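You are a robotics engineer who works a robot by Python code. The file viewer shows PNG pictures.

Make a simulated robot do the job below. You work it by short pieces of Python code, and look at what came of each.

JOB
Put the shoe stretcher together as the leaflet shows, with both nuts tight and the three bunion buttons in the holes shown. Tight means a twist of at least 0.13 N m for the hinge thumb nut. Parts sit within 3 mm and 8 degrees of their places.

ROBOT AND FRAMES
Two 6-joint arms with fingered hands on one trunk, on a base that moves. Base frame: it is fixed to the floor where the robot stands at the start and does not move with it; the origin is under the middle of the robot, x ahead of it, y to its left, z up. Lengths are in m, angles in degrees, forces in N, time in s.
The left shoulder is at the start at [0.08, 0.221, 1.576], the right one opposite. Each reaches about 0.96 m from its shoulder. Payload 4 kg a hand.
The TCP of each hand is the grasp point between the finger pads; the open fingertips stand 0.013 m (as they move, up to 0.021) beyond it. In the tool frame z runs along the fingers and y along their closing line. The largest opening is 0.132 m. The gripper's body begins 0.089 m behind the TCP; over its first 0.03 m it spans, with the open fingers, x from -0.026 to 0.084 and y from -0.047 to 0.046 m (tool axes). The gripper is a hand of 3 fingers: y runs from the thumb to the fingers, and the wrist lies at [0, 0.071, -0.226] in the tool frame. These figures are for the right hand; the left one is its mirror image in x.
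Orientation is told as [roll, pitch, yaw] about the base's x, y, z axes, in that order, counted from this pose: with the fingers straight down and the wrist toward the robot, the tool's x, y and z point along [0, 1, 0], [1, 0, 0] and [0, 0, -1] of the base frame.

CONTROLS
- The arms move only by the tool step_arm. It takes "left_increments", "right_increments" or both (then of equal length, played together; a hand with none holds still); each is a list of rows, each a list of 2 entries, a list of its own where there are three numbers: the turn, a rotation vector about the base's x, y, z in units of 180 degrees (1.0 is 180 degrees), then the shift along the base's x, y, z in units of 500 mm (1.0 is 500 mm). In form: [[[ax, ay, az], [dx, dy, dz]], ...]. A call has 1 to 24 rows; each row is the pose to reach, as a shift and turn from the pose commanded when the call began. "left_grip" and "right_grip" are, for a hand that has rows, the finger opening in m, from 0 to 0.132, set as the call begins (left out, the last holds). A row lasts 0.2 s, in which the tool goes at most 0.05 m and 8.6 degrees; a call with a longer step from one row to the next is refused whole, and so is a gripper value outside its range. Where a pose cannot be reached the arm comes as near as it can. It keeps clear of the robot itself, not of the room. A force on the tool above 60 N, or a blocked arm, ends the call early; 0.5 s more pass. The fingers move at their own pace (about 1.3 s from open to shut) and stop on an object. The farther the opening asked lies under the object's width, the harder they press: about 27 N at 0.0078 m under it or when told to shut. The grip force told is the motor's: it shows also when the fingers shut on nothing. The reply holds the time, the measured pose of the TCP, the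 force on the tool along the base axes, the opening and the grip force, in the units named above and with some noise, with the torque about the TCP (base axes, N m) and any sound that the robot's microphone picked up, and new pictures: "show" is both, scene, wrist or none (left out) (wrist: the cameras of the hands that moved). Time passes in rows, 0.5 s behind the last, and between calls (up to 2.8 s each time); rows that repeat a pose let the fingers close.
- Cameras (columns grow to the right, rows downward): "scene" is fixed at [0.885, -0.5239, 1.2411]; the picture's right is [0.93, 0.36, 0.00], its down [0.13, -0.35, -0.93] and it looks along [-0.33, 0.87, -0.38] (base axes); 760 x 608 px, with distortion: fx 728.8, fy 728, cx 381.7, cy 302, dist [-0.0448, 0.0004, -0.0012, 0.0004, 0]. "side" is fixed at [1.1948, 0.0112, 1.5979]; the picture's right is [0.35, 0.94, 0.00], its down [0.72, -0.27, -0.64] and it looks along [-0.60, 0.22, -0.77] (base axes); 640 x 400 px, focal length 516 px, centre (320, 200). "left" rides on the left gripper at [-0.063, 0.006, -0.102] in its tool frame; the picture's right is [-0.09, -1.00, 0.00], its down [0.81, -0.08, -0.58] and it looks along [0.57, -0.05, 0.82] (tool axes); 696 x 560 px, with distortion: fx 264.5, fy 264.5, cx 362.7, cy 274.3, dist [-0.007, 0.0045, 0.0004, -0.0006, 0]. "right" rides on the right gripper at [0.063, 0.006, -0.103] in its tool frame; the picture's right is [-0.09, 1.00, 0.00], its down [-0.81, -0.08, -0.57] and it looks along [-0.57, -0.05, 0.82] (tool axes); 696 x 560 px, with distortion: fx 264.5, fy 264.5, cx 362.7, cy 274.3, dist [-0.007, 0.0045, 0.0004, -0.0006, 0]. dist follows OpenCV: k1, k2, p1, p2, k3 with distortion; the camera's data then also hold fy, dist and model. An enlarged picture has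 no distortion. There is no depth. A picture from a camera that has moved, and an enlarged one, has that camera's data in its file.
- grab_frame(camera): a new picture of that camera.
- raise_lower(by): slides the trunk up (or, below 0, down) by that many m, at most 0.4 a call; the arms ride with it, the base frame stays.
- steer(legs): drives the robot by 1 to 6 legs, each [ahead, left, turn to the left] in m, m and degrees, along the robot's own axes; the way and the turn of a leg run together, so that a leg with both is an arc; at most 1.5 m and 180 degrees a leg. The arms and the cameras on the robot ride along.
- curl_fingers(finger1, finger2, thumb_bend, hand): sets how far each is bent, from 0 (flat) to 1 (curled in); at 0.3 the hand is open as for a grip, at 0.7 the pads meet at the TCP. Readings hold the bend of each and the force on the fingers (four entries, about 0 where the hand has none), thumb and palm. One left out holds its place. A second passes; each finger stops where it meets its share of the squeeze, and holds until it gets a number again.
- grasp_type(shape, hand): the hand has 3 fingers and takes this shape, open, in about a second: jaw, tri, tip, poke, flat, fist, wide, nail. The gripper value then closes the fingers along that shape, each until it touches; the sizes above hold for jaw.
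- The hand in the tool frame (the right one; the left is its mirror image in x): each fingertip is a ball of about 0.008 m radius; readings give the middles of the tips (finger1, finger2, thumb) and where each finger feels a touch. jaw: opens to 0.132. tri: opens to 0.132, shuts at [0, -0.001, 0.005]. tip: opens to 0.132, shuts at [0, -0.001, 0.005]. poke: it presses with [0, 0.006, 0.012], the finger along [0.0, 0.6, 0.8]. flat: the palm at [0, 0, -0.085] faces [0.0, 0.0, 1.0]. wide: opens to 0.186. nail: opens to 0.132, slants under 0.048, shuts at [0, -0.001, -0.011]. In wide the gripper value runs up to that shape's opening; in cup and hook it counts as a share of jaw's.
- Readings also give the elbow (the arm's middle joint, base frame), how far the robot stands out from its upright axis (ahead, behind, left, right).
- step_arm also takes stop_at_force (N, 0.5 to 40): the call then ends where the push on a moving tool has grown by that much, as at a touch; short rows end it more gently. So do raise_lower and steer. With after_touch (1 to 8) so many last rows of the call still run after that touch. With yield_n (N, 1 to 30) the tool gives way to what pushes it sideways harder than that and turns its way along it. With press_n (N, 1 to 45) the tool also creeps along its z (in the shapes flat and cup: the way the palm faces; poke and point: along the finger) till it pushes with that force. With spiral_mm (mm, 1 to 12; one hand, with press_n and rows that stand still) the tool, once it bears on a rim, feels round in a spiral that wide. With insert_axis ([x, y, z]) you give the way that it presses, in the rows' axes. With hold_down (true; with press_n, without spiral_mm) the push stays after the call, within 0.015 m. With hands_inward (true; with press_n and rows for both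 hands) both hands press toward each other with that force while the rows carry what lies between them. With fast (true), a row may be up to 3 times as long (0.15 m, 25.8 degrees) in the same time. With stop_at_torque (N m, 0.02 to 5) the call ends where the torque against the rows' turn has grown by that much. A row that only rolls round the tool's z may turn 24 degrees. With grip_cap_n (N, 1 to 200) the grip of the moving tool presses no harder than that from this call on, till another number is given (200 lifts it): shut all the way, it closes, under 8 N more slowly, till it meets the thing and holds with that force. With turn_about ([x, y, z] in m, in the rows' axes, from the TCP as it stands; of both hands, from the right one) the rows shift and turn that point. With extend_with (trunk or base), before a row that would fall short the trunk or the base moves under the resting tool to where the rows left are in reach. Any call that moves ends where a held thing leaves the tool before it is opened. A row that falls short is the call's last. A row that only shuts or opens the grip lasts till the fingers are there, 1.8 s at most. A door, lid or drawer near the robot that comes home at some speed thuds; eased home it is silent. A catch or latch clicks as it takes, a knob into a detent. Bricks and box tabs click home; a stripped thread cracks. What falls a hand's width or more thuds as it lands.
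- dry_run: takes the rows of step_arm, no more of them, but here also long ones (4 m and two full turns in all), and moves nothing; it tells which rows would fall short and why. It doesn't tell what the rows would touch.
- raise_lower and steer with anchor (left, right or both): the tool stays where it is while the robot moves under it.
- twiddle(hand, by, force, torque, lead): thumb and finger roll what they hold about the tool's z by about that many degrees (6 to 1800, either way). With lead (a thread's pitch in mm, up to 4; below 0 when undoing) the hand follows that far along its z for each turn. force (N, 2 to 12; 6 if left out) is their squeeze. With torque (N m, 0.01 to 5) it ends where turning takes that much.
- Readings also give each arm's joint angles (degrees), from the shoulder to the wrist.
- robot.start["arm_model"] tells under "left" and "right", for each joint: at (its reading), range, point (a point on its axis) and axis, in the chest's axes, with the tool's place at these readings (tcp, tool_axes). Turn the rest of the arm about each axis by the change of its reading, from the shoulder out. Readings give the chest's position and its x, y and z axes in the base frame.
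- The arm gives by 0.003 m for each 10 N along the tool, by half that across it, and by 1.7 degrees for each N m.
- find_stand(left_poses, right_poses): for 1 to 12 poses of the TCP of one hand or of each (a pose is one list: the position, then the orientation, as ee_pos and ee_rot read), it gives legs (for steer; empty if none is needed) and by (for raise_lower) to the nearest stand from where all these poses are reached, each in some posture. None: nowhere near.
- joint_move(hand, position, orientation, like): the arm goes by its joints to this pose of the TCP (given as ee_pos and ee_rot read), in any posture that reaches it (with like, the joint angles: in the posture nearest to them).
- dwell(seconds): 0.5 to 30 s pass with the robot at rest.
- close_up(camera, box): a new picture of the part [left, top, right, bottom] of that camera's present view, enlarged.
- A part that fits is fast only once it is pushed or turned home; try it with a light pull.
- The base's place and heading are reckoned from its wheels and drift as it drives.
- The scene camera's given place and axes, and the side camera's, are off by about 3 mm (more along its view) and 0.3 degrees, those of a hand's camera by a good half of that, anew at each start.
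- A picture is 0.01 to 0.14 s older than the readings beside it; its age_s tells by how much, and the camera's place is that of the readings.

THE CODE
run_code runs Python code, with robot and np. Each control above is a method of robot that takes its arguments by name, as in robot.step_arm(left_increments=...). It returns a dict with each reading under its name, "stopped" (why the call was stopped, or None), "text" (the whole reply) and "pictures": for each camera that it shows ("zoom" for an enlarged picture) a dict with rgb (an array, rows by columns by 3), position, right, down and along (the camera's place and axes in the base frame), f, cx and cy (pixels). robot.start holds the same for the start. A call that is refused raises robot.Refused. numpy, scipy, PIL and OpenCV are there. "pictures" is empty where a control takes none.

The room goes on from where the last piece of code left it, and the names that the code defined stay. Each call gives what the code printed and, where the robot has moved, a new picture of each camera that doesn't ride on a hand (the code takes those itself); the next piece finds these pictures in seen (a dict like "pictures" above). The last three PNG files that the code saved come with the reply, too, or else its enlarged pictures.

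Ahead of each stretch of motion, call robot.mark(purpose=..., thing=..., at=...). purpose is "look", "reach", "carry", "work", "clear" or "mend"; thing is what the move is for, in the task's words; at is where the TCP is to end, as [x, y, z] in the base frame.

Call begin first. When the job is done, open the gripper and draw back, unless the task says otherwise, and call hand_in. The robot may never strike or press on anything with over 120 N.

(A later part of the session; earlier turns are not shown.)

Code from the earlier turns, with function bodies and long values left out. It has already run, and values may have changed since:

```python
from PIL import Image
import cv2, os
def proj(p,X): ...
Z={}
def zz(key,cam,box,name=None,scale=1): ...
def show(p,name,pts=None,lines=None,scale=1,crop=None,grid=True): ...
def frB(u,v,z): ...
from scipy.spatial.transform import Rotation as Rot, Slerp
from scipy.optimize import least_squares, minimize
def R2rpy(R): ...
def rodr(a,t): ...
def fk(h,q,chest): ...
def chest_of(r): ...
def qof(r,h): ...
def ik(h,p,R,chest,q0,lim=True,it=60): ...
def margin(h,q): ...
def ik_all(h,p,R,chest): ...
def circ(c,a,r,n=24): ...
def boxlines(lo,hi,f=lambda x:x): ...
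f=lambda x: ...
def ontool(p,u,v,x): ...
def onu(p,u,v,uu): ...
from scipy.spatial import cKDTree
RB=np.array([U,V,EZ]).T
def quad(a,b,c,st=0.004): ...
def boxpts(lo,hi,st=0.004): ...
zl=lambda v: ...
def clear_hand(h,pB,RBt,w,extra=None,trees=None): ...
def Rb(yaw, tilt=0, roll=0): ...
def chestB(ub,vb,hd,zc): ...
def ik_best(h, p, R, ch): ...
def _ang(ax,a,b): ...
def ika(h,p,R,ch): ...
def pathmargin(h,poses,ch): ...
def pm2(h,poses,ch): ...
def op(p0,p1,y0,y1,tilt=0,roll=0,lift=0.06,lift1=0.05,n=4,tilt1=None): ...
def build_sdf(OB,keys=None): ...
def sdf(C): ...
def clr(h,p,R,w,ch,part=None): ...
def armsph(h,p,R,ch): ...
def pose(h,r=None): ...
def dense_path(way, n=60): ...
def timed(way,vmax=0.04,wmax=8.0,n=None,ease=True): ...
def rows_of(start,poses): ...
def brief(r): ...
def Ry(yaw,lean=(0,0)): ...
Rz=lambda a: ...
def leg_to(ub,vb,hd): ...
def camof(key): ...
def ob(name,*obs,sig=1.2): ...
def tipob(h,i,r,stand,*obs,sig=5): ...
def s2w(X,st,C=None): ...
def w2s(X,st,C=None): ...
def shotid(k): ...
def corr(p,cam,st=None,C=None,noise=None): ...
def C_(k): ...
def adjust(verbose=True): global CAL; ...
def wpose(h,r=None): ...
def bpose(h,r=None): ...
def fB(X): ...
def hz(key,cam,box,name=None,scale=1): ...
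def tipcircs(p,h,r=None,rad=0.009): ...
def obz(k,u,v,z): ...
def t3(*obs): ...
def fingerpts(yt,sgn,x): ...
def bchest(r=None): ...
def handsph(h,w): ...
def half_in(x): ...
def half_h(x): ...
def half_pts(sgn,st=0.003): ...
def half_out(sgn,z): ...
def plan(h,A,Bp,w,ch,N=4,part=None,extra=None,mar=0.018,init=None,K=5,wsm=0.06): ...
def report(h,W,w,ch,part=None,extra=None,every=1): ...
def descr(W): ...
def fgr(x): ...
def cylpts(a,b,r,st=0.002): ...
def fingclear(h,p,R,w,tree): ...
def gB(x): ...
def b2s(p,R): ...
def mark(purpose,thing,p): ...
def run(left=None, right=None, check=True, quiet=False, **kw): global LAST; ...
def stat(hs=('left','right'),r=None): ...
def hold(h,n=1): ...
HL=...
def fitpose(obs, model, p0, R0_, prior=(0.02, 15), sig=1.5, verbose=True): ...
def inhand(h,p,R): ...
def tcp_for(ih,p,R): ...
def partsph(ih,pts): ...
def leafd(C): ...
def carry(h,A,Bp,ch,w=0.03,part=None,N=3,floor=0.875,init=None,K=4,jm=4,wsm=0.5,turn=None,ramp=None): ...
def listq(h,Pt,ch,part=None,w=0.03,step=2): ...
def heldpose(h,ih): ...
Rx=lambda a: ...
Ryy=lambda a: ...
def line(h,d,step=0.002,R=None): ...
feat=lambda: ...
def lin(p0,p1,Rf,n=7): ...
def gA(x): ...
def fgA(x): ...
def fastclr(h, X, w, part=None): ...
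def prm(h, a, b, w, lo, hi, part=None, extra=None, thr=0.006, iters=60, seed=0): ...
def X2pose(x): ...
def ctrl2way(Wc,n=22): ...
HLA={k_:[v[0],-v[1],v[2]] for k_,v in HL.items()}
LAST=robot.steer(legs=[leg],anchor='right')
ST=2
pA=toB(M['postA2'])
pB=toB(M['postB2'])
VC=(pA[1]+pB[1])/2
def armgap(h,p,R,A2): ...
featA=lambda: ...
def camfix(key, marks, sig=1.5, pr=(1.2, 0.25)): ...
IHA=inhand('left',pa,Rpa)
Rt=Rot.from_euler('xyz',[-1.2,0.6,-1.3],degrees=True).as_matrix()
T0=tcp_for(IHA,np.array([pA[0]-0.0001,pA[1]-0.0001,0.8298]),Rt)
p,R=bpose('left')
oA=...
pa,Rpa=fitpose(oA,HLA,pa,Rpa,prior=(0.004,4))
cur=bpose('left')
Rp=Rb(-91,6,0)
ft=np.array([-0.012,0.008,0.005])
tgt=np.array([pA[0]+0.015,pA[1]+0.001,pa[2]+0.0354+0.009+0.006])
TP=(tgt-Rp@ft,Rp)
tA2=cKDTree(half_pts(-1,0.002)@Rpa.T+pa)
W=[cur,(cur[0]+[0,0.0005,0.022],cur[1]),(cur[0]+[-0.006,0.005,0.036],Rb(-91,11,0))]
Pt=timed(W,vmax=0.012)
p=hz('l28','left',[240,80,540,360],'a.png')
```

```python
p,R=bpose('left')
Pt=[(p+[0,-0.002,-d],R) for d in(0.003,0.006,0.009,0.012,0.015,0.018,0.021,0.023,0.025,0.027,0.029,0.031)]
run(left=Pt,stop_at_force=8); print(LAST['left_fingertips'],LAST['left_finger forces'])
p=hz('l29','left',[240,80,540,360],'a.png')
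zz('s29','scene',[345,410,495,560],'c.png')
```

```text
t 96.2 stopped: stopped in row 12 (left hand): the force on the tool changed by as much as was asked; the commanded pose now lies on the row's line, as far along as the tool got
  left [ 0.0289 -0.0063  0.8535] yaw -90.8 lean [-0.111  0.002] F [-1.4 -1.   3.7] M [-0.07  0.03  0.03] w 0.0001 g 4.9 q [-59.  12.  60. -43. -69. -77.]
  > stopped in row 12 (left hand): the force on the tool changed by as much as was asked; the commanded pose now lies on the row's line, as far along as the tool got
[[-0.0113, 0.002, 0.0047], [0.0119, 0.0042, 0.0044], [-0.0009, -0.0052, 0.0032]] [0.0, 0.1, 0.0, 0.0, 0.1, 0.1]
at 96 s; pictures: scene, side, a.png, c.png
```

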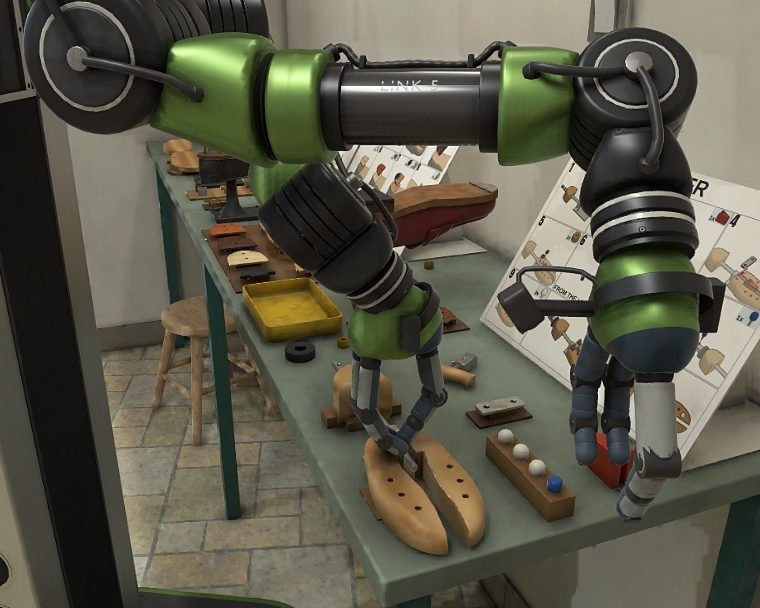

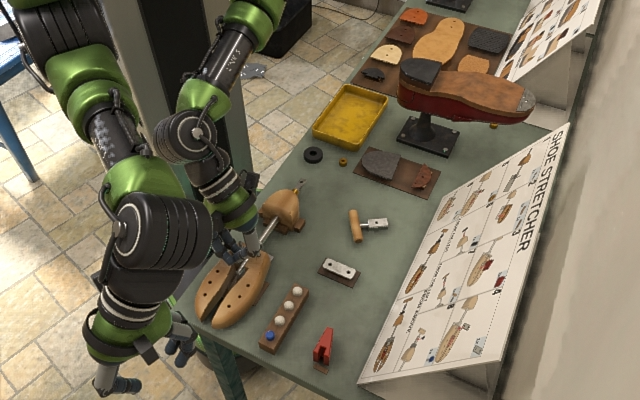

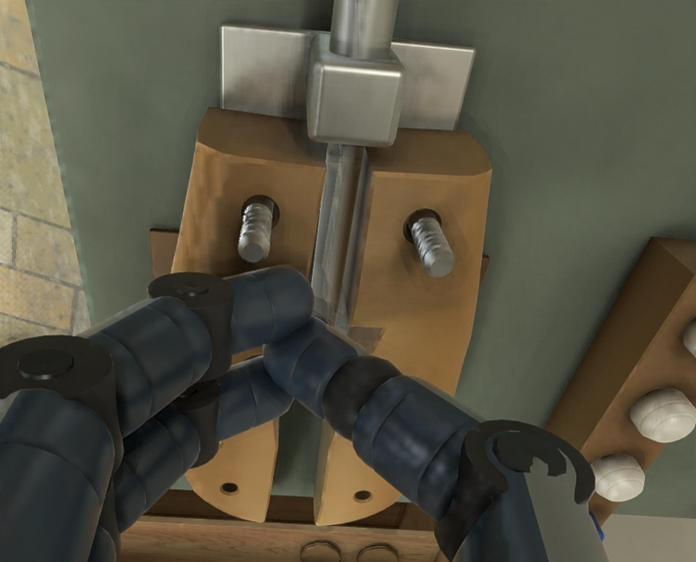

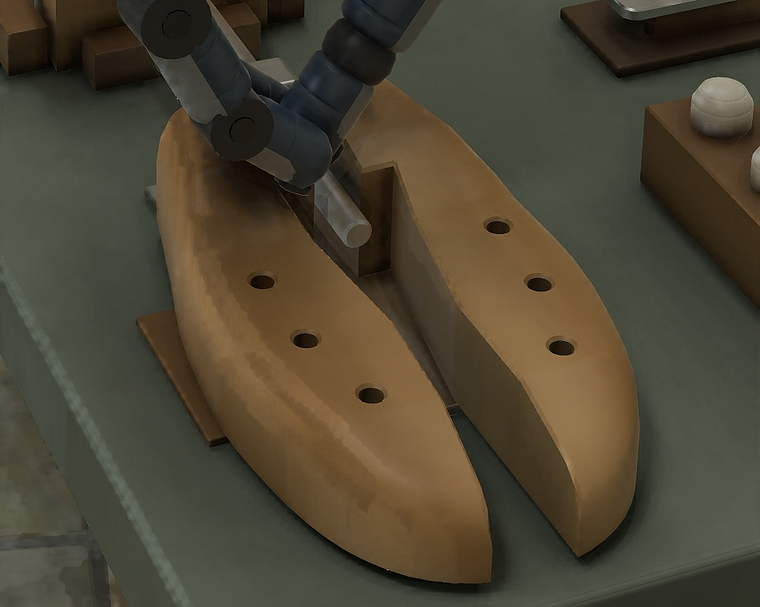

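```python
oA=[('s29','h1',261,280),('s29','h2',306,338),('s29','h3',371,393),('s29','bt',491,581,4)]
pa,Rpa=fitpose(oA,HLA,np.array([pA[0],pA[1],0.803]),Rz(-2),prior=(np.array([0.0007,0.0007,0.002]),np.array([1,1,5])))
oB=[('s29','h1',497,225),('s29','h2',539,282),('s29','h3',561,346)]
PB_,RPB=fitpose(oB,HL,np.array([pB[0],pB[1],0.803]),Rz(1),prior=(np.array([0.0007,0.0007,0.002]),np.array([1,1,5])))
robot.mark(purpose='reach',thing='wedge',at=w2s(frB(0.089,0.197,0.835),ST).tolist())
LAST=robot.grasp_type(shape='tip',hand='right'); stat(['right']); print(LAST['right_fingertips'],LAST['right_bend'],LAST['right_shape'])
zz('s30','scene',[480,280,760,560],'a.png'); p=hz('r30','right',[0,0,696,560],'b.png')
```

```text
fit p [ 0.0006 -0.0141  0.8036] rpy [ 0. -0. -2.] sd [0.67 0.6  1.03 0.77 0.51 0.39] res 1.2
fit p [0.0005 0.0221 0.8037] rpy [-0.1  0.   1.8] sd [0.66 0.58 0.99 0.91 0.51 0.47] res 0.4
t 97.2 stopped: None
  right [0.2713 0.0443 0.9596] yaw 159.5 lean [-0.003  0.001] F [-0.8 -0.2 -0.8] M [-0.02 -0.04 -0.01] w 0.1314 g 0.0 q [   5.   10.   82.  -40.  -84. -100.]
[[0.0122, 0.0726, 0.0058], [-0.0114, 0.0722, 0.0057], [0.0006, -0.0732, 0.0046]] [0.31, 0.31, 0.3] tip
at 98 s; pictures: scene, side, a.png, b.png
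```

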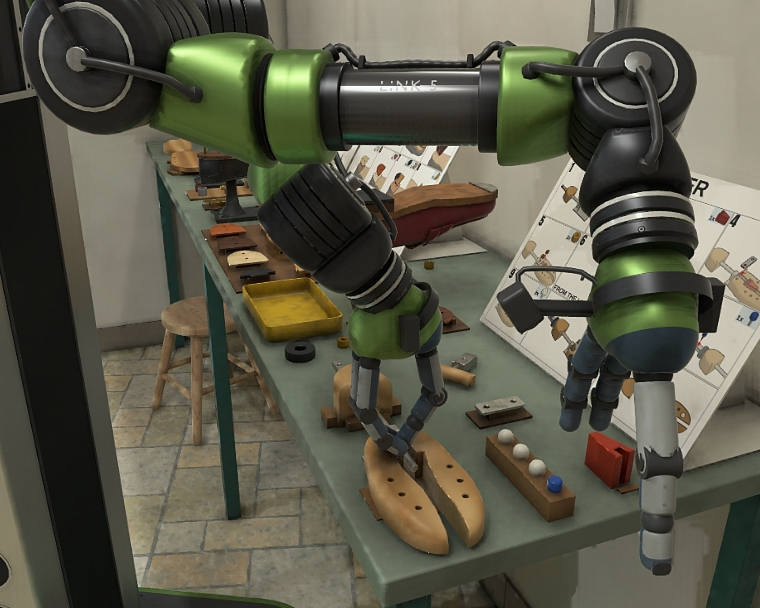

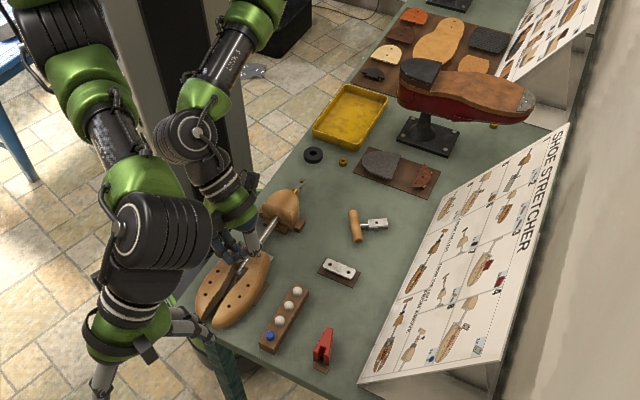

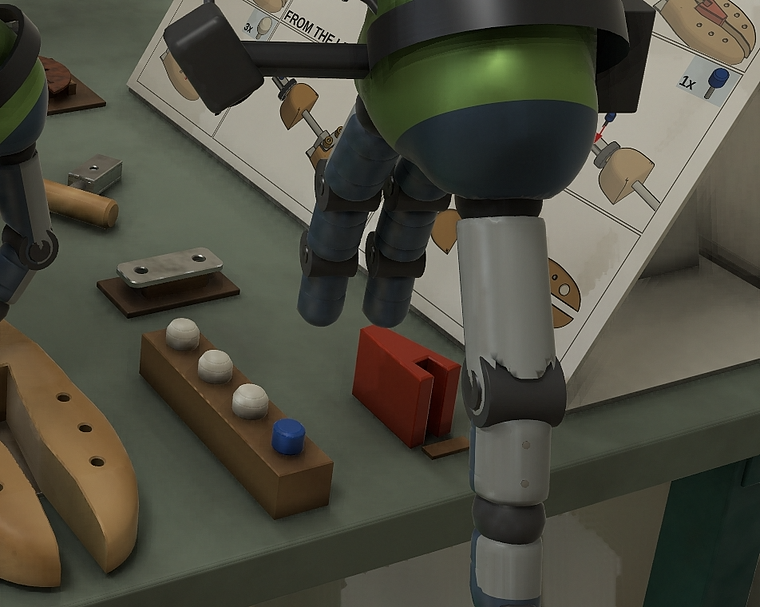

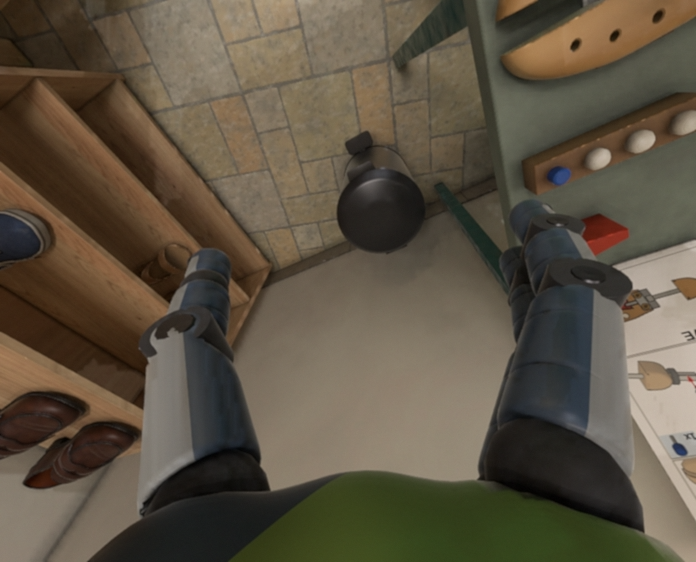

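```python
ch=bchest()
wp={n:t3(('s_wedge',*a),('d_wedge',*b))[0] for n,(a,b) in dict(t1=((210,153),(315,73)),t2=((259,136),(353,84)),b1=((386,303),(229,221)),b2=((504,260),(327,249)),b1l=((358,503),(230,278)),b2l=((473,455),(325,308)),sl=((409,235),(309,197))).items()}
for n,v in wp.items(): print(n,v)
wt=(wp['t1']+wp['t2'])/2; wb=(wp['b1l']+wp['b2l'])/2; aW=np.degrees(np.arctan2(*(wt-wb)[[1,0]])); print(aW,np.linalg.norm((wt-wb)[:2]))
wc=(wt+wb)/2
for name,y0,y1 in(('side a',aW+360-80.3,-80.3),('side b',aW+80.3,80.3),('len4',aW+180,180),('len5',aW+360,0)):
  for dz in(0,0.06,0.12):
    c2=(ch[0]-[0,0,dz],ch[1]); o=[]
    for tilt in(-15,-8,0,8,15):
        q0=ika('right',np.array([wc[0],wc[1],0.835]),Rb(y0,tilt),c2); q1=ika('right',np.array([0.055,VC,0.85]),Rb(y1,tilt),c2); q2=ika('right',np.array([0.055,VC,0.875]),Rb(y1,tilt),c2)
        o.append((tilt,None if q0 is None else tuple(q0[[2,4,5]].round().astype(int).tolist()),tuple(q1[[4,5]].round().astype(int).tolist()),int(q2[4])))
    print(name,round(y0),round(y1),dz,o)
```

```text
t1 [0.0673 0.1891 0.8386]
t2 [0.066  0.1995 0.8389]
b1 [0.1138 0.1876 0.8391]
b2 [0.1096 0.2133 0.8388]
b1l [0.1139 0.1877 0.8019]
b2l [0.1098 0.2136 0.8016]
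sl [0.0993 0.2032 0.8394]
-172.00405588654525 0.045612298219445624
side a 108 -80 0 [(-15, None, (-58, 125), -60), (-8, None, (-51, 127), -54), (0, None, (-44, 131), -47), (8, None, (-36, 139), -40), (15, None, (-31, 150), -34)]
side a 108 -80 0.06 [(-15, None, (-65, 132), -68), (-8, None, (-60, 134), -63), (0, None, (-53, 137), -56), (8, None, (-46, 143), -49), (15, None, (-40, 151), -44)]
side a 108 -80 0.12 [(-15, (46, -111, -20), (-73, 139), -76), (-8, (43, -111, -24), (-68, 140), -71), (0, (35, -110, -29), (-61, 142), -65), (8, (18, -104, -32), (-55, 146), -59), (15, None, (-50, 152), -54)]
side b -92 80 0 [(-15, (37, -35, 132), (-113, 8), -118), (-8, (43, -32, 141), (-114, 1), -118), (0, (47, -29, 152), (-114, -6), -118), (8, (49, -26, 166), (-114, -13), -118), (15, (48, -25, -180), (-114, -19), -119)]
side b -92 80 0.06 [(-15, (59, -47, 147), (-125, 5), -128), (-8, (63, -44, 152), (-125, 0), -128), (0, (66, -41, 159), (-125, -7), -129), (8, (67, -39, 166), (-125, -13), -129), (15, (67, -37, 174), (-126, -18), -129)]
side b -92 80 0.12 [(-15, (73, -56, 155), (-135, 2), -138), (-8, (76, -54, 158), (-135, -2), -138), (0, (79, -52, 162), (-135, -8), -139), (8, (80, -50, 166), (-135, -13), -139), (15, (80, -48, 171), (-136, -18), -140)]
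len4 8 180 0 [(-15, None, (-63, -72), -65), (-8, None, (-70, -78), -72), (0, None, (-76, -83), -79), (8, None, (-82, -88), -85), (15, None, (-87, -91), -90)]
len4 8 180 0.06 [(-15, None, (-70, -79), -73), (-8, None, (-77, -85), -80), (0, (24, -86, 52), (-84, -90), -87), (8, (41, -88, 50), (-90, -95), -93), (15, (49, -87, 45), (-95, -98), -98)]
len4 8 180 0.12 [(-15, None, (-78, -86), -80), (-8, (37, -100, 64), (-85, -91), -87), (0, (51, -101, 62), (-92, -97), -95), (8, (60, -99, 58), (-98, -102), -101), (15, (65, -97, 53), (-103, -105), -105)]
len5 188 0 0 [(-15, (48, -50, -74), (-101, 70), -105), (-8, (40, -54, -77), (-99, 65), -102), (0, (21, -55, -75), (-95, 59), -98), (8, None, (-91, 52), -94), (15, None, (-88, 45), -91)]
len5 188 0 0.06 [(-15, (66, -59, -86), (-111, 76), -114), (-8, (61, -65, -89), (-108, 72), -111), (0, (52, -69, -91), (-104, 66), -107), (8, (39, -72, -92), (-100, 59), -102), (15, None, (-96, 52), -99)]
len5 188 0 0.12 [(-15, (79, -68, -93), (-119, 82), -122), (-8, (75, -73, -96), (-116, 78), -119), (0, (68, -79, -99), (-112, 72), -115), (8, (58, -82, -101), (-107, 65), -110), (15, (47, -84, -102), (-103, 59), -106)]
at 98 s; pictures: none, as the robot has not moved
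```

```python
def qq(h,p,*a):
    q=ika(h,np.array(p,float),Rb(*a),ch); return None if q is None else q.round().astype(int).tolist()
for n,p,a in [('wait',(-0.24,0.14,0.92),(-20,)),('plate',(-0.051,0.155,0.82),(0,)),('plate up',(-0.051,0.155,0.86),(0,)),('plate hov',(0,0.004,0.87),(0,)),('plate',(0,0.004,0.85),(0,)),('plate180',(-0.051,0.155,0.82),(180,)),
  ('nut1',(-0.297,0.047,0.814),(0,)),('nut1',(-0.297,0.047,0.814),(45,)),('nut1',(-0.297,0.047,0.814),(90,)),('nut1',(-0.297,0.047,0.814),(135,)),
  ('post',(0,0.02,0.87),(0,)),('post',(0,0.02,0.87),(45,)),('post',(0,0.02,0.87),(90,)),('post',(0,0.02,0.87),(135,)),('post',(0,0.02,0.87),(160,)),('nut2',(-0.557,0.3016,0.814),(-88,)),('nut2 up',(-0.55,0.24,1.03),(-88,)),
  ('handle',(-0.172,0.168,0.813),(213.6,)),('handle pl',(-0.2,0.004,0.831),(90,))]: print('L',n,a,qq('left',p,*a))
for n,p,a in [('plate',(-0.051,0.155,0.82),(0,)),('plate',(-0.051,0.155,0.82),(180,)),('plate hov',(0,0.004,0.87),(0,)),('plate hov',(0,0.004,0.87),(180,)),('nut1',(-0.297,0.047,0.814),(180,)),('nut1',(-0.297,0.047,0.814),(0,)),('nut1',(-0.297,0.047,0.814),(-45,)),
 ('handle',(-0.172,0.168,0.813),(213.6,)),('handle pl',(-0.2,0.004,0.831),(90,)),('handle',(-0.172,0.168,0.813),(33.6,)),('handle pl',(-0.2,0.004,0.831),(-90,))]: print('R',n,a,qq('right',p,*a))
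for roll in(0,5,8): print(roll,(-Rb(90,-6,roll)[:2,2]).round(2),qq('right',(wc[0],wc[1],0.835),-82,-6,roll),qq('right',(0.055,VC,0.85),90,-6,roll),qq('right',(0.055,VC,0.875),90,-6,roll),'|',qq('right',(0.055,VC,0.875),90,6,-roll),qq('right',(wc[0],wc[1],0.835),-82,6,-roll))
```

```text
L wait (-20,) [-21, -6, 93, -36, -106, -65]
L plate (0,) None
L plate up (0,) [-32, 33, 28, -19, -97, -26]
L plate hov (0,) [-50, 28, 39, -8, -106, -12]
L plate (0,) [-50, 33, 27, -8, -99, -11]
L plate180 (180,) [-22, 10, 57, 39, -41, 116]
L nut1 (0,) [-25, -13, 81, -23, -101, -35]
L nut1 (45,) [-14, -11, 79, -2, -108, -3]
L nut1 (90,) [-3, -13, 81, 20, -103, 29]
L nut1 (135,) [6, -18, 85, 37, -86, 58]
L post (0,) [-48, 29, 37, -9, -105, -13]
L post (45,) [-42, 28, 40, 16, -104, 24]
L post (90,) [-38, 19, 54, 36, -92, 60]
L post (135,) [-38, 9, 68, 41, -67, 97]
L post (160,) [-40, 4, 74, 34, -51, 122]
L nut2 (-88,) [48, 3, 65, 23, -31, 146]
L nut2 up (-88,) [51, -12, 117, 15, -68, 158]
L handle (213.6,) [-13, -5, 74, 20, -31, 150]
L handle pl (90,) [-24, -9, 81, 31, -98, 49]
R plate (0,) [-21, 25, 34, 42, -71, 64]
R plate (180,) [-38, 27, 32, -42, -72, -62]
R plate hov (0,) [-9, -5, 84, 37, -93, 68]
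R plate hov (180,) [-34, -8, 86, -40, -85, -78]
R nut1 (180,) None
R nut1 (0,) [-55, 11, 55, 45, -54, 94]
R nut1 (-45,) [-62, 5, 62, 14, -29, 159]
R handle (213.6,) [-51, 34, 16, -51, -55, -68]
R handle pl (90,) [-51, 12, 57, 15, -106, 22]
R handle (33.6,) None
R handle pl (-90,) [-61, -9, 81, -32, -42, -128]
0 [-0.1  0. ] [-8, 23, 41, 39, -36, 127] [-17, 5, 68, -12, -113, -9] [-17, 4, 75, -13, -117, -10] | [-11, 6, 73, -7, -118, -20] [-13, 18, 49, 21, -29, 140]
5 [-0.1   0.09] [-7, 19, 45, 47, -34, 120] [-18, 9, 62, -13, -115, -9] [-18, 7, 69, -13, -120, -10] | [-10, 2, 77, -6, -115, -21] [-14, 21, 44, 15, -32, 146]
8 [-0.1   0.14] [-6, 18, 46, 52, -34, 115] [-18, 12, 58, -13, -116, -8] [-18, 10, 65, -14, -122, -10] | [-9, 0, 80, -6, -113, -21] [-14, 24, 41, 12, -33, 148]
at 98 s; pictures: none, as the robot has not moved
```

```python
import inspect
a=robot.grab_frame(camera='scene')['pictures']['scene']; b=robot.grab_frame(camera='side')['pictures']['side']
Image.fromarray(a['rgb'].astype(np.uint8)).resize((1140,912),Image.BICUBIC).save('a.png')
Image.fromarray(b['rgb'].astype(np.uint8)).resize((1280,800),Image.BICUBIC).save('b.png')
```

```text
at 100 s; pictures: a.png, b.png
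```

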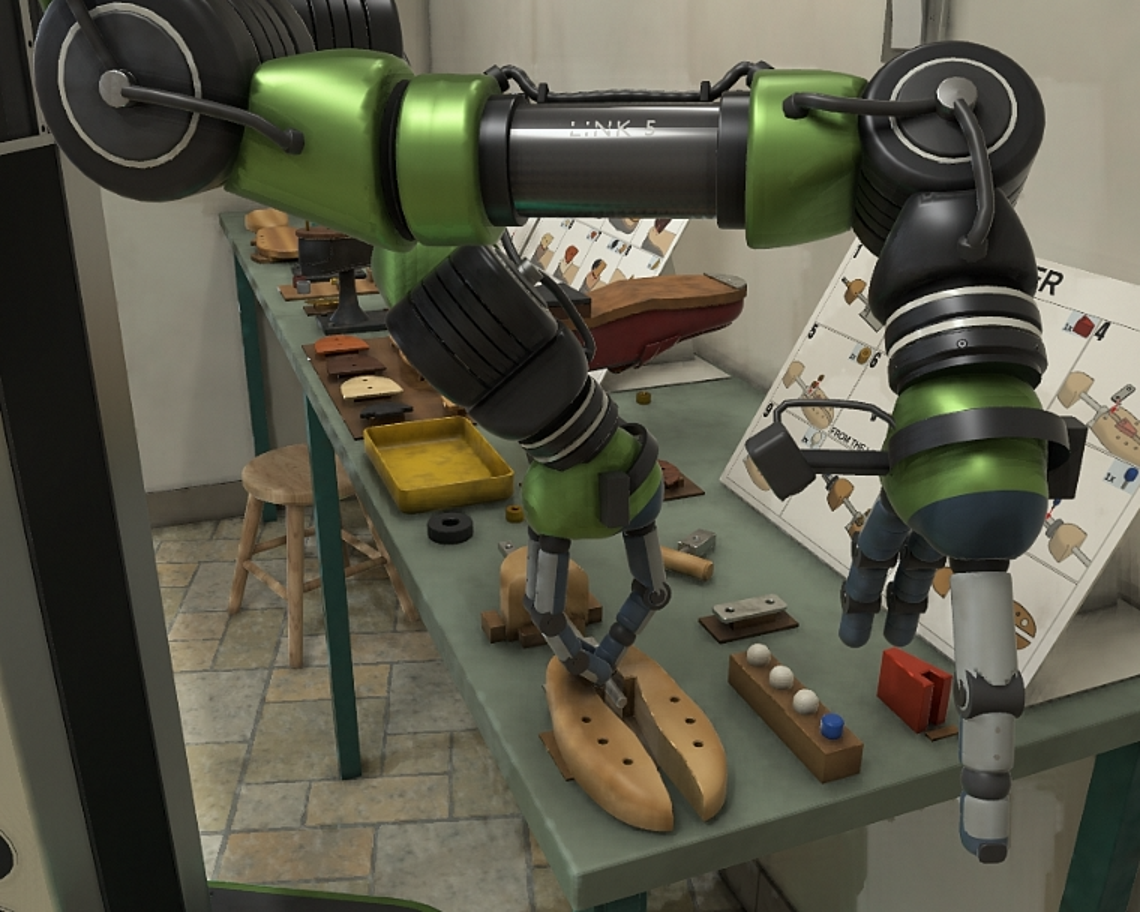

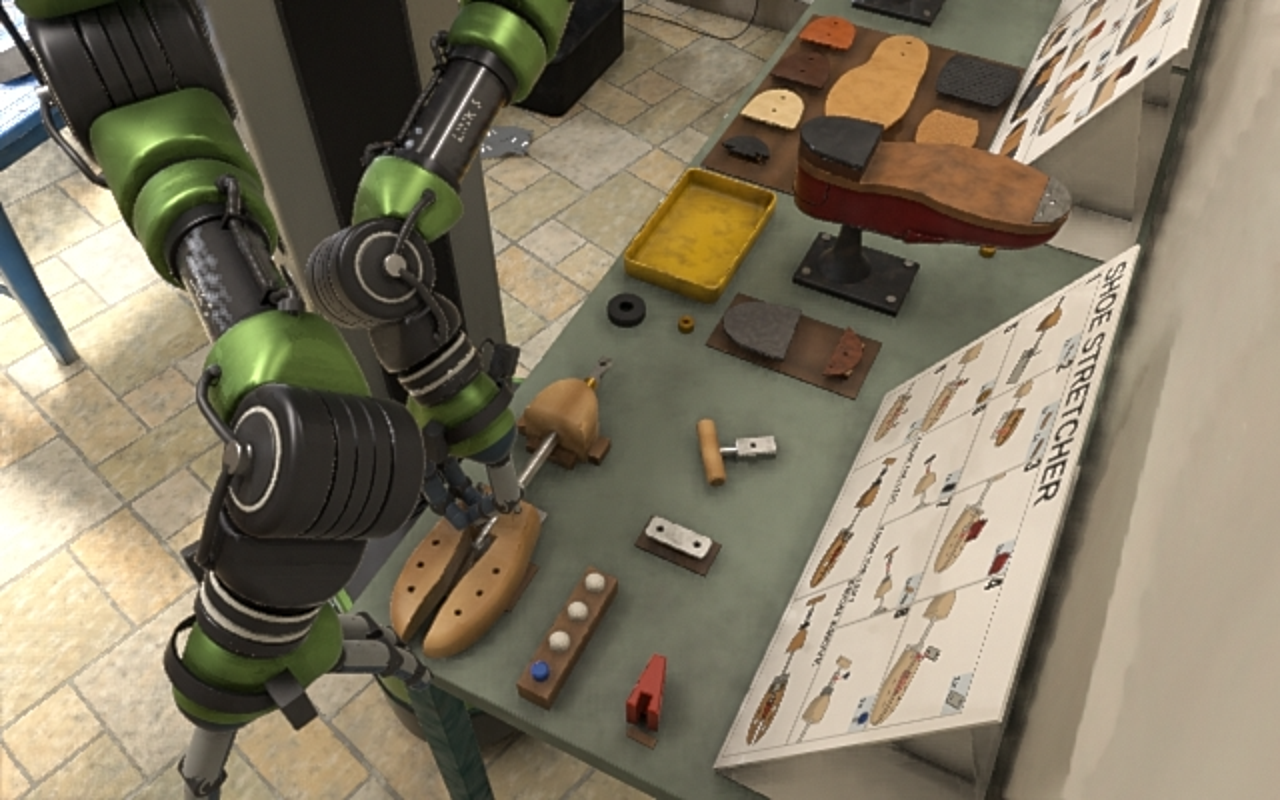

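```python
import os
print(os.getcwd(), sorted([(round(os.path.getmtime(f)),f) for f in os.listdir('.') if f.endswith('.png')]))
print(list(Z.keys()))
```

```text
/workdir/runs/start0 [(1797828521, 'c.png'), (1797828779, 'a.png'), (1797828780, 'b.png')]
['s_fr', 'd_fr', 'd_heel', 's_btn', 'd_btn', 's_wedge', 'd_wedge', 's_plate', 'd_plate', 's_toe', 'd_toe', 'l_toe', 's_shoe', 'd_shoe', 's_wheel', 's_lf1', 'd_lf1', 's_lf2', 'd_lf2', 's_hand', 'd_hand', 's_lhand', 's_far', 'd_far', 'd_hand2', 's_hand2', 's_wall', 'r_wall', 'd_under', 'r_under', 's_under', 's_h2', 'd_h2', 's_lf', 'd_heel2', 'r1_B', 'r1_A', 'l1_A', 'r1_fr', 's_t1', 'd_t1', 'r1_w', 'r1_tip', 'l1_tip', 'r1_full', 'l1_full', 'S0', 'D0', 'r2_full', 's2', 'd2', 'r2_B', 'r3_full', 'r4', 'r5', 's6', 'd6', 'r6', 's6b', 'r7', 's7', 'r8', 's8', 's9', 'r9', 's10', 'r10', 'd10', 's11', 'r11', 'd11', 'r12', 'r13', 's13', 'r14', 'd14', 's14', 'r15', 'd15', 's15', 'r15b', 'r16', 's16', 's17', 'd17', 'l18', 's18', 'd18', 'l18b', 'l19', 's19', 'l20', 's20', 'l21', 'l22', 'l23', 'r23', 'r23b', 'l23b', 's23', 'd23', 'l23c', 'l24', 'd24', 's24', 'l25', 's25', 'd25', 'l25b', 'l26', 's26', 'l27', 's27', 'l28', 's28', 'l29', 's29', 's30', 'r30']
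at 100 s; pictures: none, as the robot has not moved
```

```python
def leafrect(keys,u0,u1,s0,s1,res=0.0003):
    us=np.arange(u0,u1,res); ss=np.arange(s1,s0,-res)
    U,S=np.meshgrid(us,ss); zc=0.801+S*np.cos(np.radians(30.07)); V=0.264+0.579*(zc-0.801)
    P=np.stack([U,V,zc],-1).reshape(-1,3)
    W=np.array([fB(P[0])]) ; o=fB(np.zeros(3)); Wd=o+P@RB.T
    acc=np.zeros(U.shape+(3,)); wt=np.zeros(U.shape)
    for k in keys:
        c=C_(k); q=proj(c,Wd).reshape(U.shape+(2,)).astype(np.float32); im=np.asarray(Z[k]['rgb']).astype(np.float32)
        m=(q[...,0]>=0)&(q[...,0]<im.shape[1]-1)&(q[...,1]>=0)&(q[...,1]<im.shape[0]-1)
        acc+=cv2.remap(im,q[...,0],q[...,1],cv2.INTER_CUBIC)*m[...,None]; wt+=m
    return np.clip(acc/np.maximum(wt,1)[...,None],0,255).astype(np.uint8)
ks=[]
for i,(x,y) in enumerate([(350,320),(400,320),(370,260),(430,260),(400,200),(460,200),(430,140),(480,120)]):
    zz('d_L%d'%i,'side',[x,y,x+110,y+69]); ks.append('d_L%d'%i)
im=leafrect(ks,-0.302,0.118,0,0.306)
Image.fromarray(im).save('a.png'); print(im.shape)
im=leafrect(['s_lf'],-0.302,0.118,0,0.306); Image.fromarray(im).save('b.png')
show(Z['r30'],'c.png')
```

```text
(1021, 1400, 3)
at 103 s; pictures: a.png, b.png, c.png
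```

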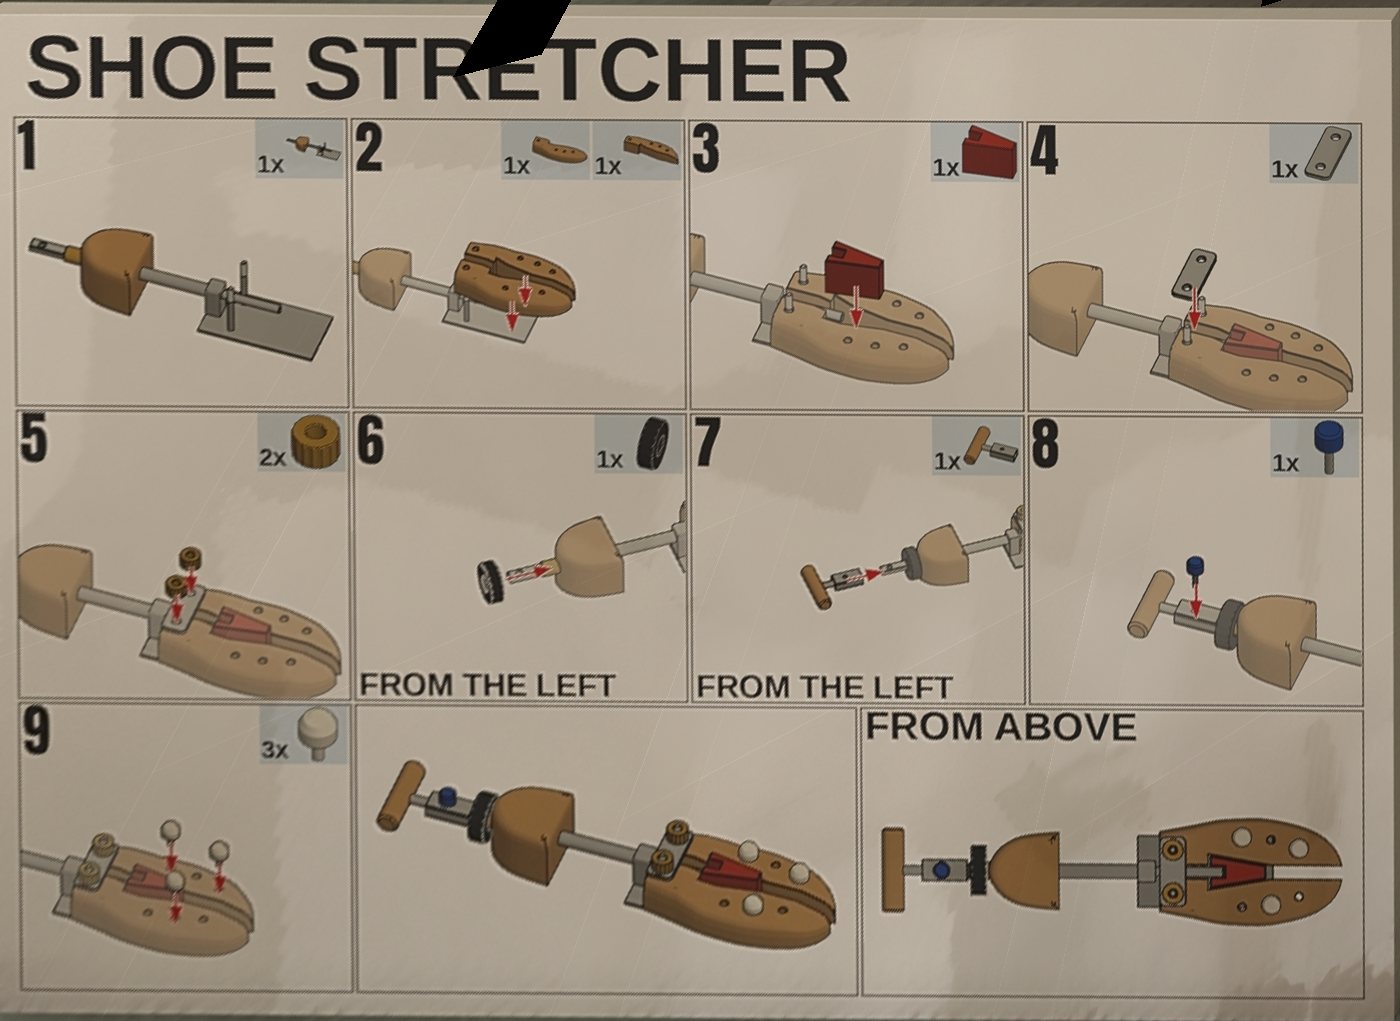

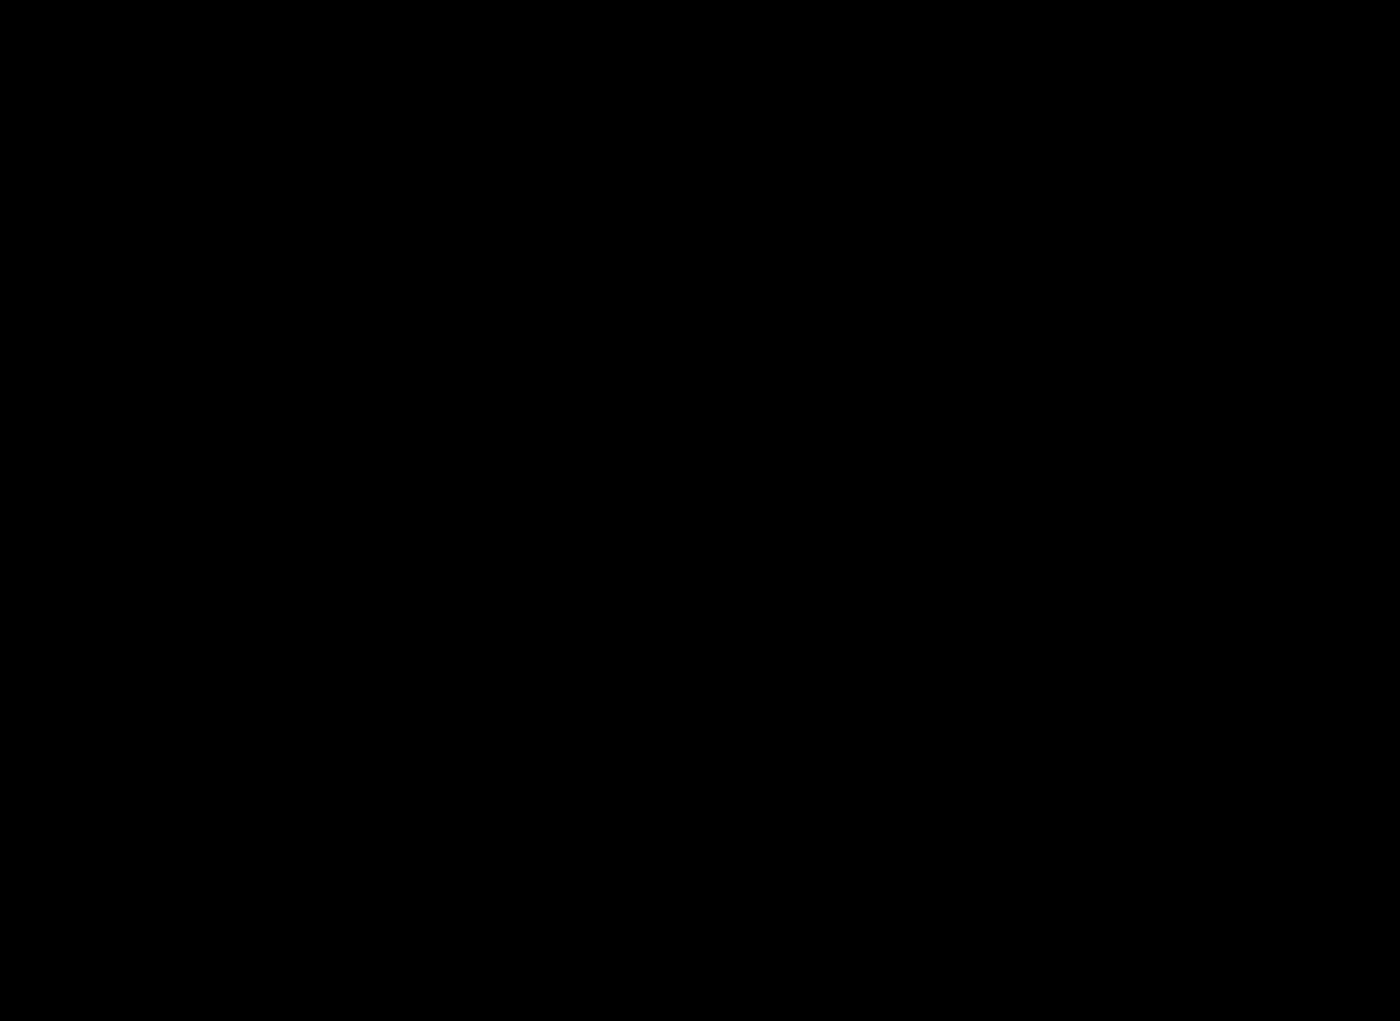

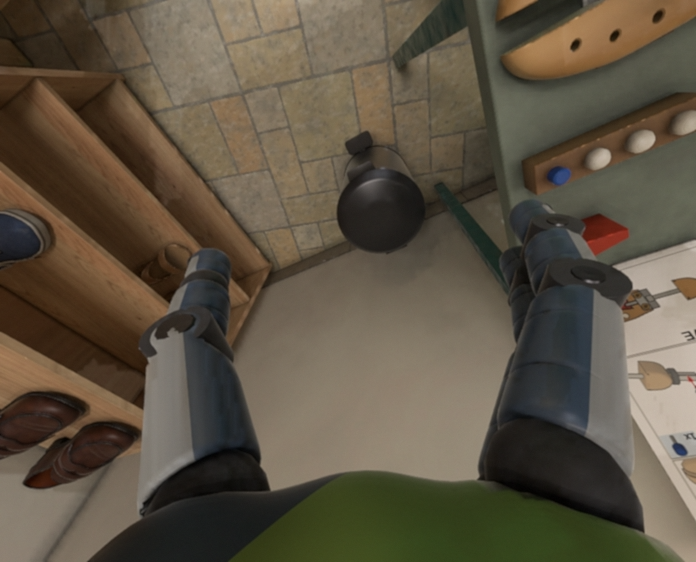

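```python
ch=bchest()
print('wc',wc)
for z in (0.837,0.88,0.90):
    print('pick z',z,[(y,qq('right',[0.091,0.197,z],y)) for y in (98,278)])
for z in (0.847,0.865,0.88,0.89):
    print('place z',z,[(y,qq('right',[0.052,0.004,z],y)) for y in (90,-90,-80)])
for t,r in [(0,0),(0,-4),(0,-8),(8,0),(-8,0),(8,-4),(-8,-4)]:
    print(t,r,qq('right',[0.052,0.004,0.88],90,t,r),qq('right',[0.091,0.197,0.837],278,t,r))
zz('s31','scene',[560,400,680,510],'a.png'); zz('d31','side',[285,315,365,380],'b.png')
```

```text
wc [0.0893 0.1975 0.8202]
pick z 0.837 [(98, None), (278, [-10, 19, 47, 30, -33, 134])]
pick z 0.88 [(98, None), (278, [-10, 15, 61, 24, -42, 141])]
pick z 0.9 [(98, None), (278, [-10, 14, 66, 23, -45, 143])]
place z 0.847 [(90, [-15, 6, 67, -9, -112, -14]), (-90, [-7, -15, 89, 21, -38, 147]), (-80, [-5, -14, 88, 30, -43, 131])]
place z 0.865 [(90, [-15, 5, 72, -9, -116, -14]), (-90, [-7, -16, 93, 20, -41, 149]), (-80, [-5, -15, 92, 29, -46, 133])]
place z 0.88 [(90, [-15, 4, 75, -10, -119, -15]), (-90, [-7, -16, 96, 19, -43, 150]), (-80, [-5, -16, 95, 28, -48, 135])]
place z 0.89 [(90, [-15, 4, 78, -10, -120, -15]), (-90, [-7, -17, 98, 18, -45, 151]), (-80, [-5, -16, 97, 27, -49, 136])]
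0 0 [-15, 4, 75, -10, -119, -15] [-10, 19, 47, 30, -33, 134]
0 -4 [-14, 2, 79, -9, -116, -15] [-11, 22, 43, 25, -35, 138]
0 -8 [-13, -1, 83, -8, -113, -15] [-12, 26, 38, 21, -36, 142]
8 0 [-10, 6, 73, -6, -119, -21] [-14, 17, 50, 17, -28, 143]
-8 0 [-19, 3, 76, -13, -118, -8] [-7, 23, 40, 42, -37, 126]
8 -4 [-10, 3, 77, -5, -117, -22] [-14, 20, 47, 13, -31, 147]
-8 -4 [-19, 1, 80, -13, -115, -8] [-8, 27, 36, 37, -38, 130]
at 105 s; pictures: a.png, b.png
```

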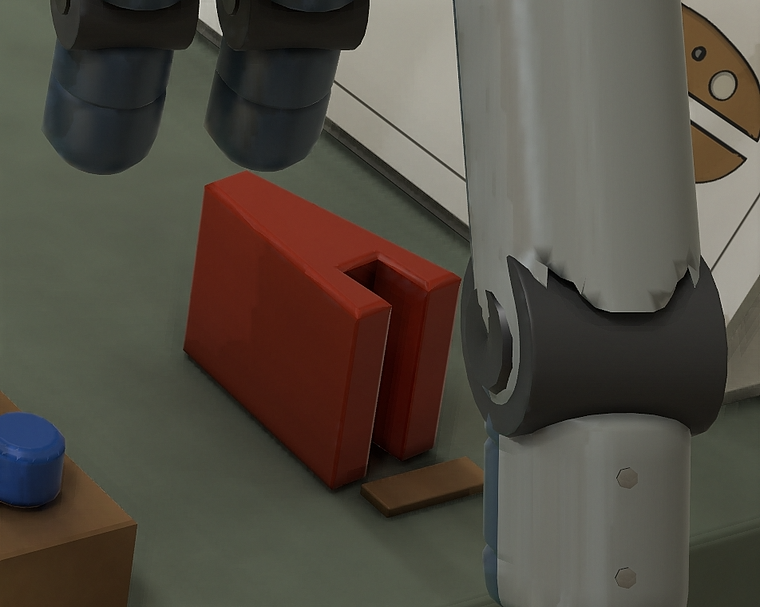

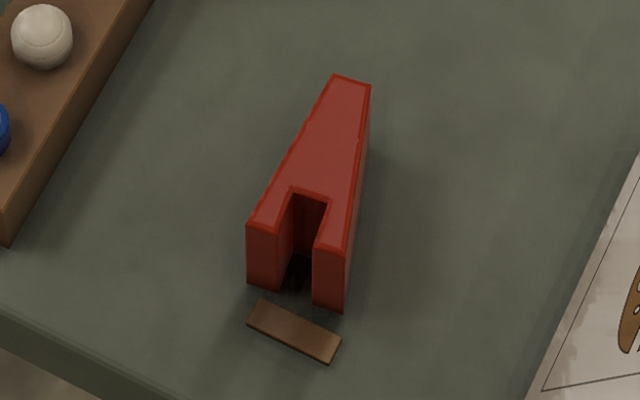

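```python
def wmodel(L,wb,wt,H,sw,sd):
    # local: x toward tip from back face, y left of x, z up from the bottom
    m={}
    for nm,z in(('t',H),('b',0)):
        for sn,s in(('L',1),('R',-1)):
            m[nm+'tip'+sn]=(L,s*wt/2,z); m[nm+'out'+sn]=(0,s*wb/2,z); m[nm+'in'+sn]=(0,s*sw/2,z); m[nm+'end'+sn]=(sd,s*sw/2,z)
    return m
# tip toward -u: left of x = -v side (near)
ow=[('s31','ttipL',205,186),('s31','ttipR',247,171),('s31','toutL',357,318),('s31','tinL',391,306),('s31','tinR',429,290),('s31','toutR',461,278),('s31','tendL',335,268),('s31','tendR',378,256),('s31','btipL',183,350),('s31','boutL',333,490),('s31','binL',366,478),('s31','binR',402,461),('s31','boutR',434,449),
('d31','ttipL',333,74),('d31','ttipR',371,85),('d31','toutL',246,221),('d31','tinL',277,230),('d31','tinR',314,244),('d31','toutR',347,253),('d31','tendL',291,187),('d31','tendR',329,197),('d31','boutL',246,283),('d31','binL',277,292),('d31','binR',312,303),('d31','boutR',343,313)]
cams={k:C_(k) for k in('s31','d31')}
def rs(x):
    m=wmodel(*x[4:]); R=Rz(x[3]); return np.concatenate([proj(cams[k],fB(x[:3]+R@np.array(m[n])))-[u,v] for k,n,u,v in ow])
s=least_squares(rs,[0.112,0.2,0.8,188,0.046,0.026,0.0105,0.038,0.01,0.012],x_scale=[1e-3]*3+[1]+[1e-3]*6)
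print(s.x.round(4),np.abs(s.fun).max().round(1),s.fun.std().round(2)); WM=wmodel(*s.x[4:]); Wp,WR=s.x[:3],Rz(s.x[3]); Wd=s.x[4:]
for dz in(0,-0.02,-0.04,-0.06,-0.08):
    c2=(ch[0]+np.array([0,0,dz]),ch[1])
    f=lambda h,p,*a:(lambda q:None if q is None else q.round().astype(int).tolist())(ika(h,np.array(p),Rb(*a),c2))
    print(dz,'pick',f('right',[0.091,0.197,0.837],98),f('right',[0.091,0.197,0.88],98),'place',f('right',[0.052,0.004,0.88],-90),'len',f('right',[0.091,0.197,0.837],188),f('right',[0.091,0.197,0.837],8))
print([ (y,qq('right',[0.15,0.13,0.92],y)) for y in range(160,300,20)])
```

```text
[  0.1118   0.2005   0.8018 188.1349   0.0454   0.0262   0.0105   0.0373   0.0098   0.0128] 3.6 1.36
0 pick None None place [-7, -16, 96, 19, -43, 150] len [-21, 33, 24, -49, -56, -77] None
-0.02 pick None None place [-7, -17, 100, 18, -46, 152] len [-21, 27, 38, -45, -62, -84] None
-0.04 pick None None place [-7, -18, 104, 17, -49, 153] len [-21, 25, 46, -43, -66, -88] None
-0.06 pick None [-16, 45, 22, -13, -105, -19] place [-7, -18, 108, 16, -52, 154] len [-21, 23, 53, -42, -70, -92] [-7, 38, 26, 34, -87, 52]
-0.08 pick None [-16, 40, 35, -14, -112, -20] place [-7, -19, 111, 15, -55, 155] len [-21, 21, 59, -41, -73, -95] [-7, 34, 38, 34, -93, 56]
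[(160, [-13, 17, 65, -40, -88, -81]), (180, [-13, 13, 71, -40, -76, -98]), (200, [-11, 9, 76, -35, -64, -116]), (220, [-9, 6, 80, -25, -53, -140]), (240, [-6, 5, 81, -7, -47, -169]), (260, [-2, 5, 81, 13, -48, 159]), (280, [1, 7, 79, 29, -56, 132])]
at 105 s; pictures: none, as the robot has not moved
```

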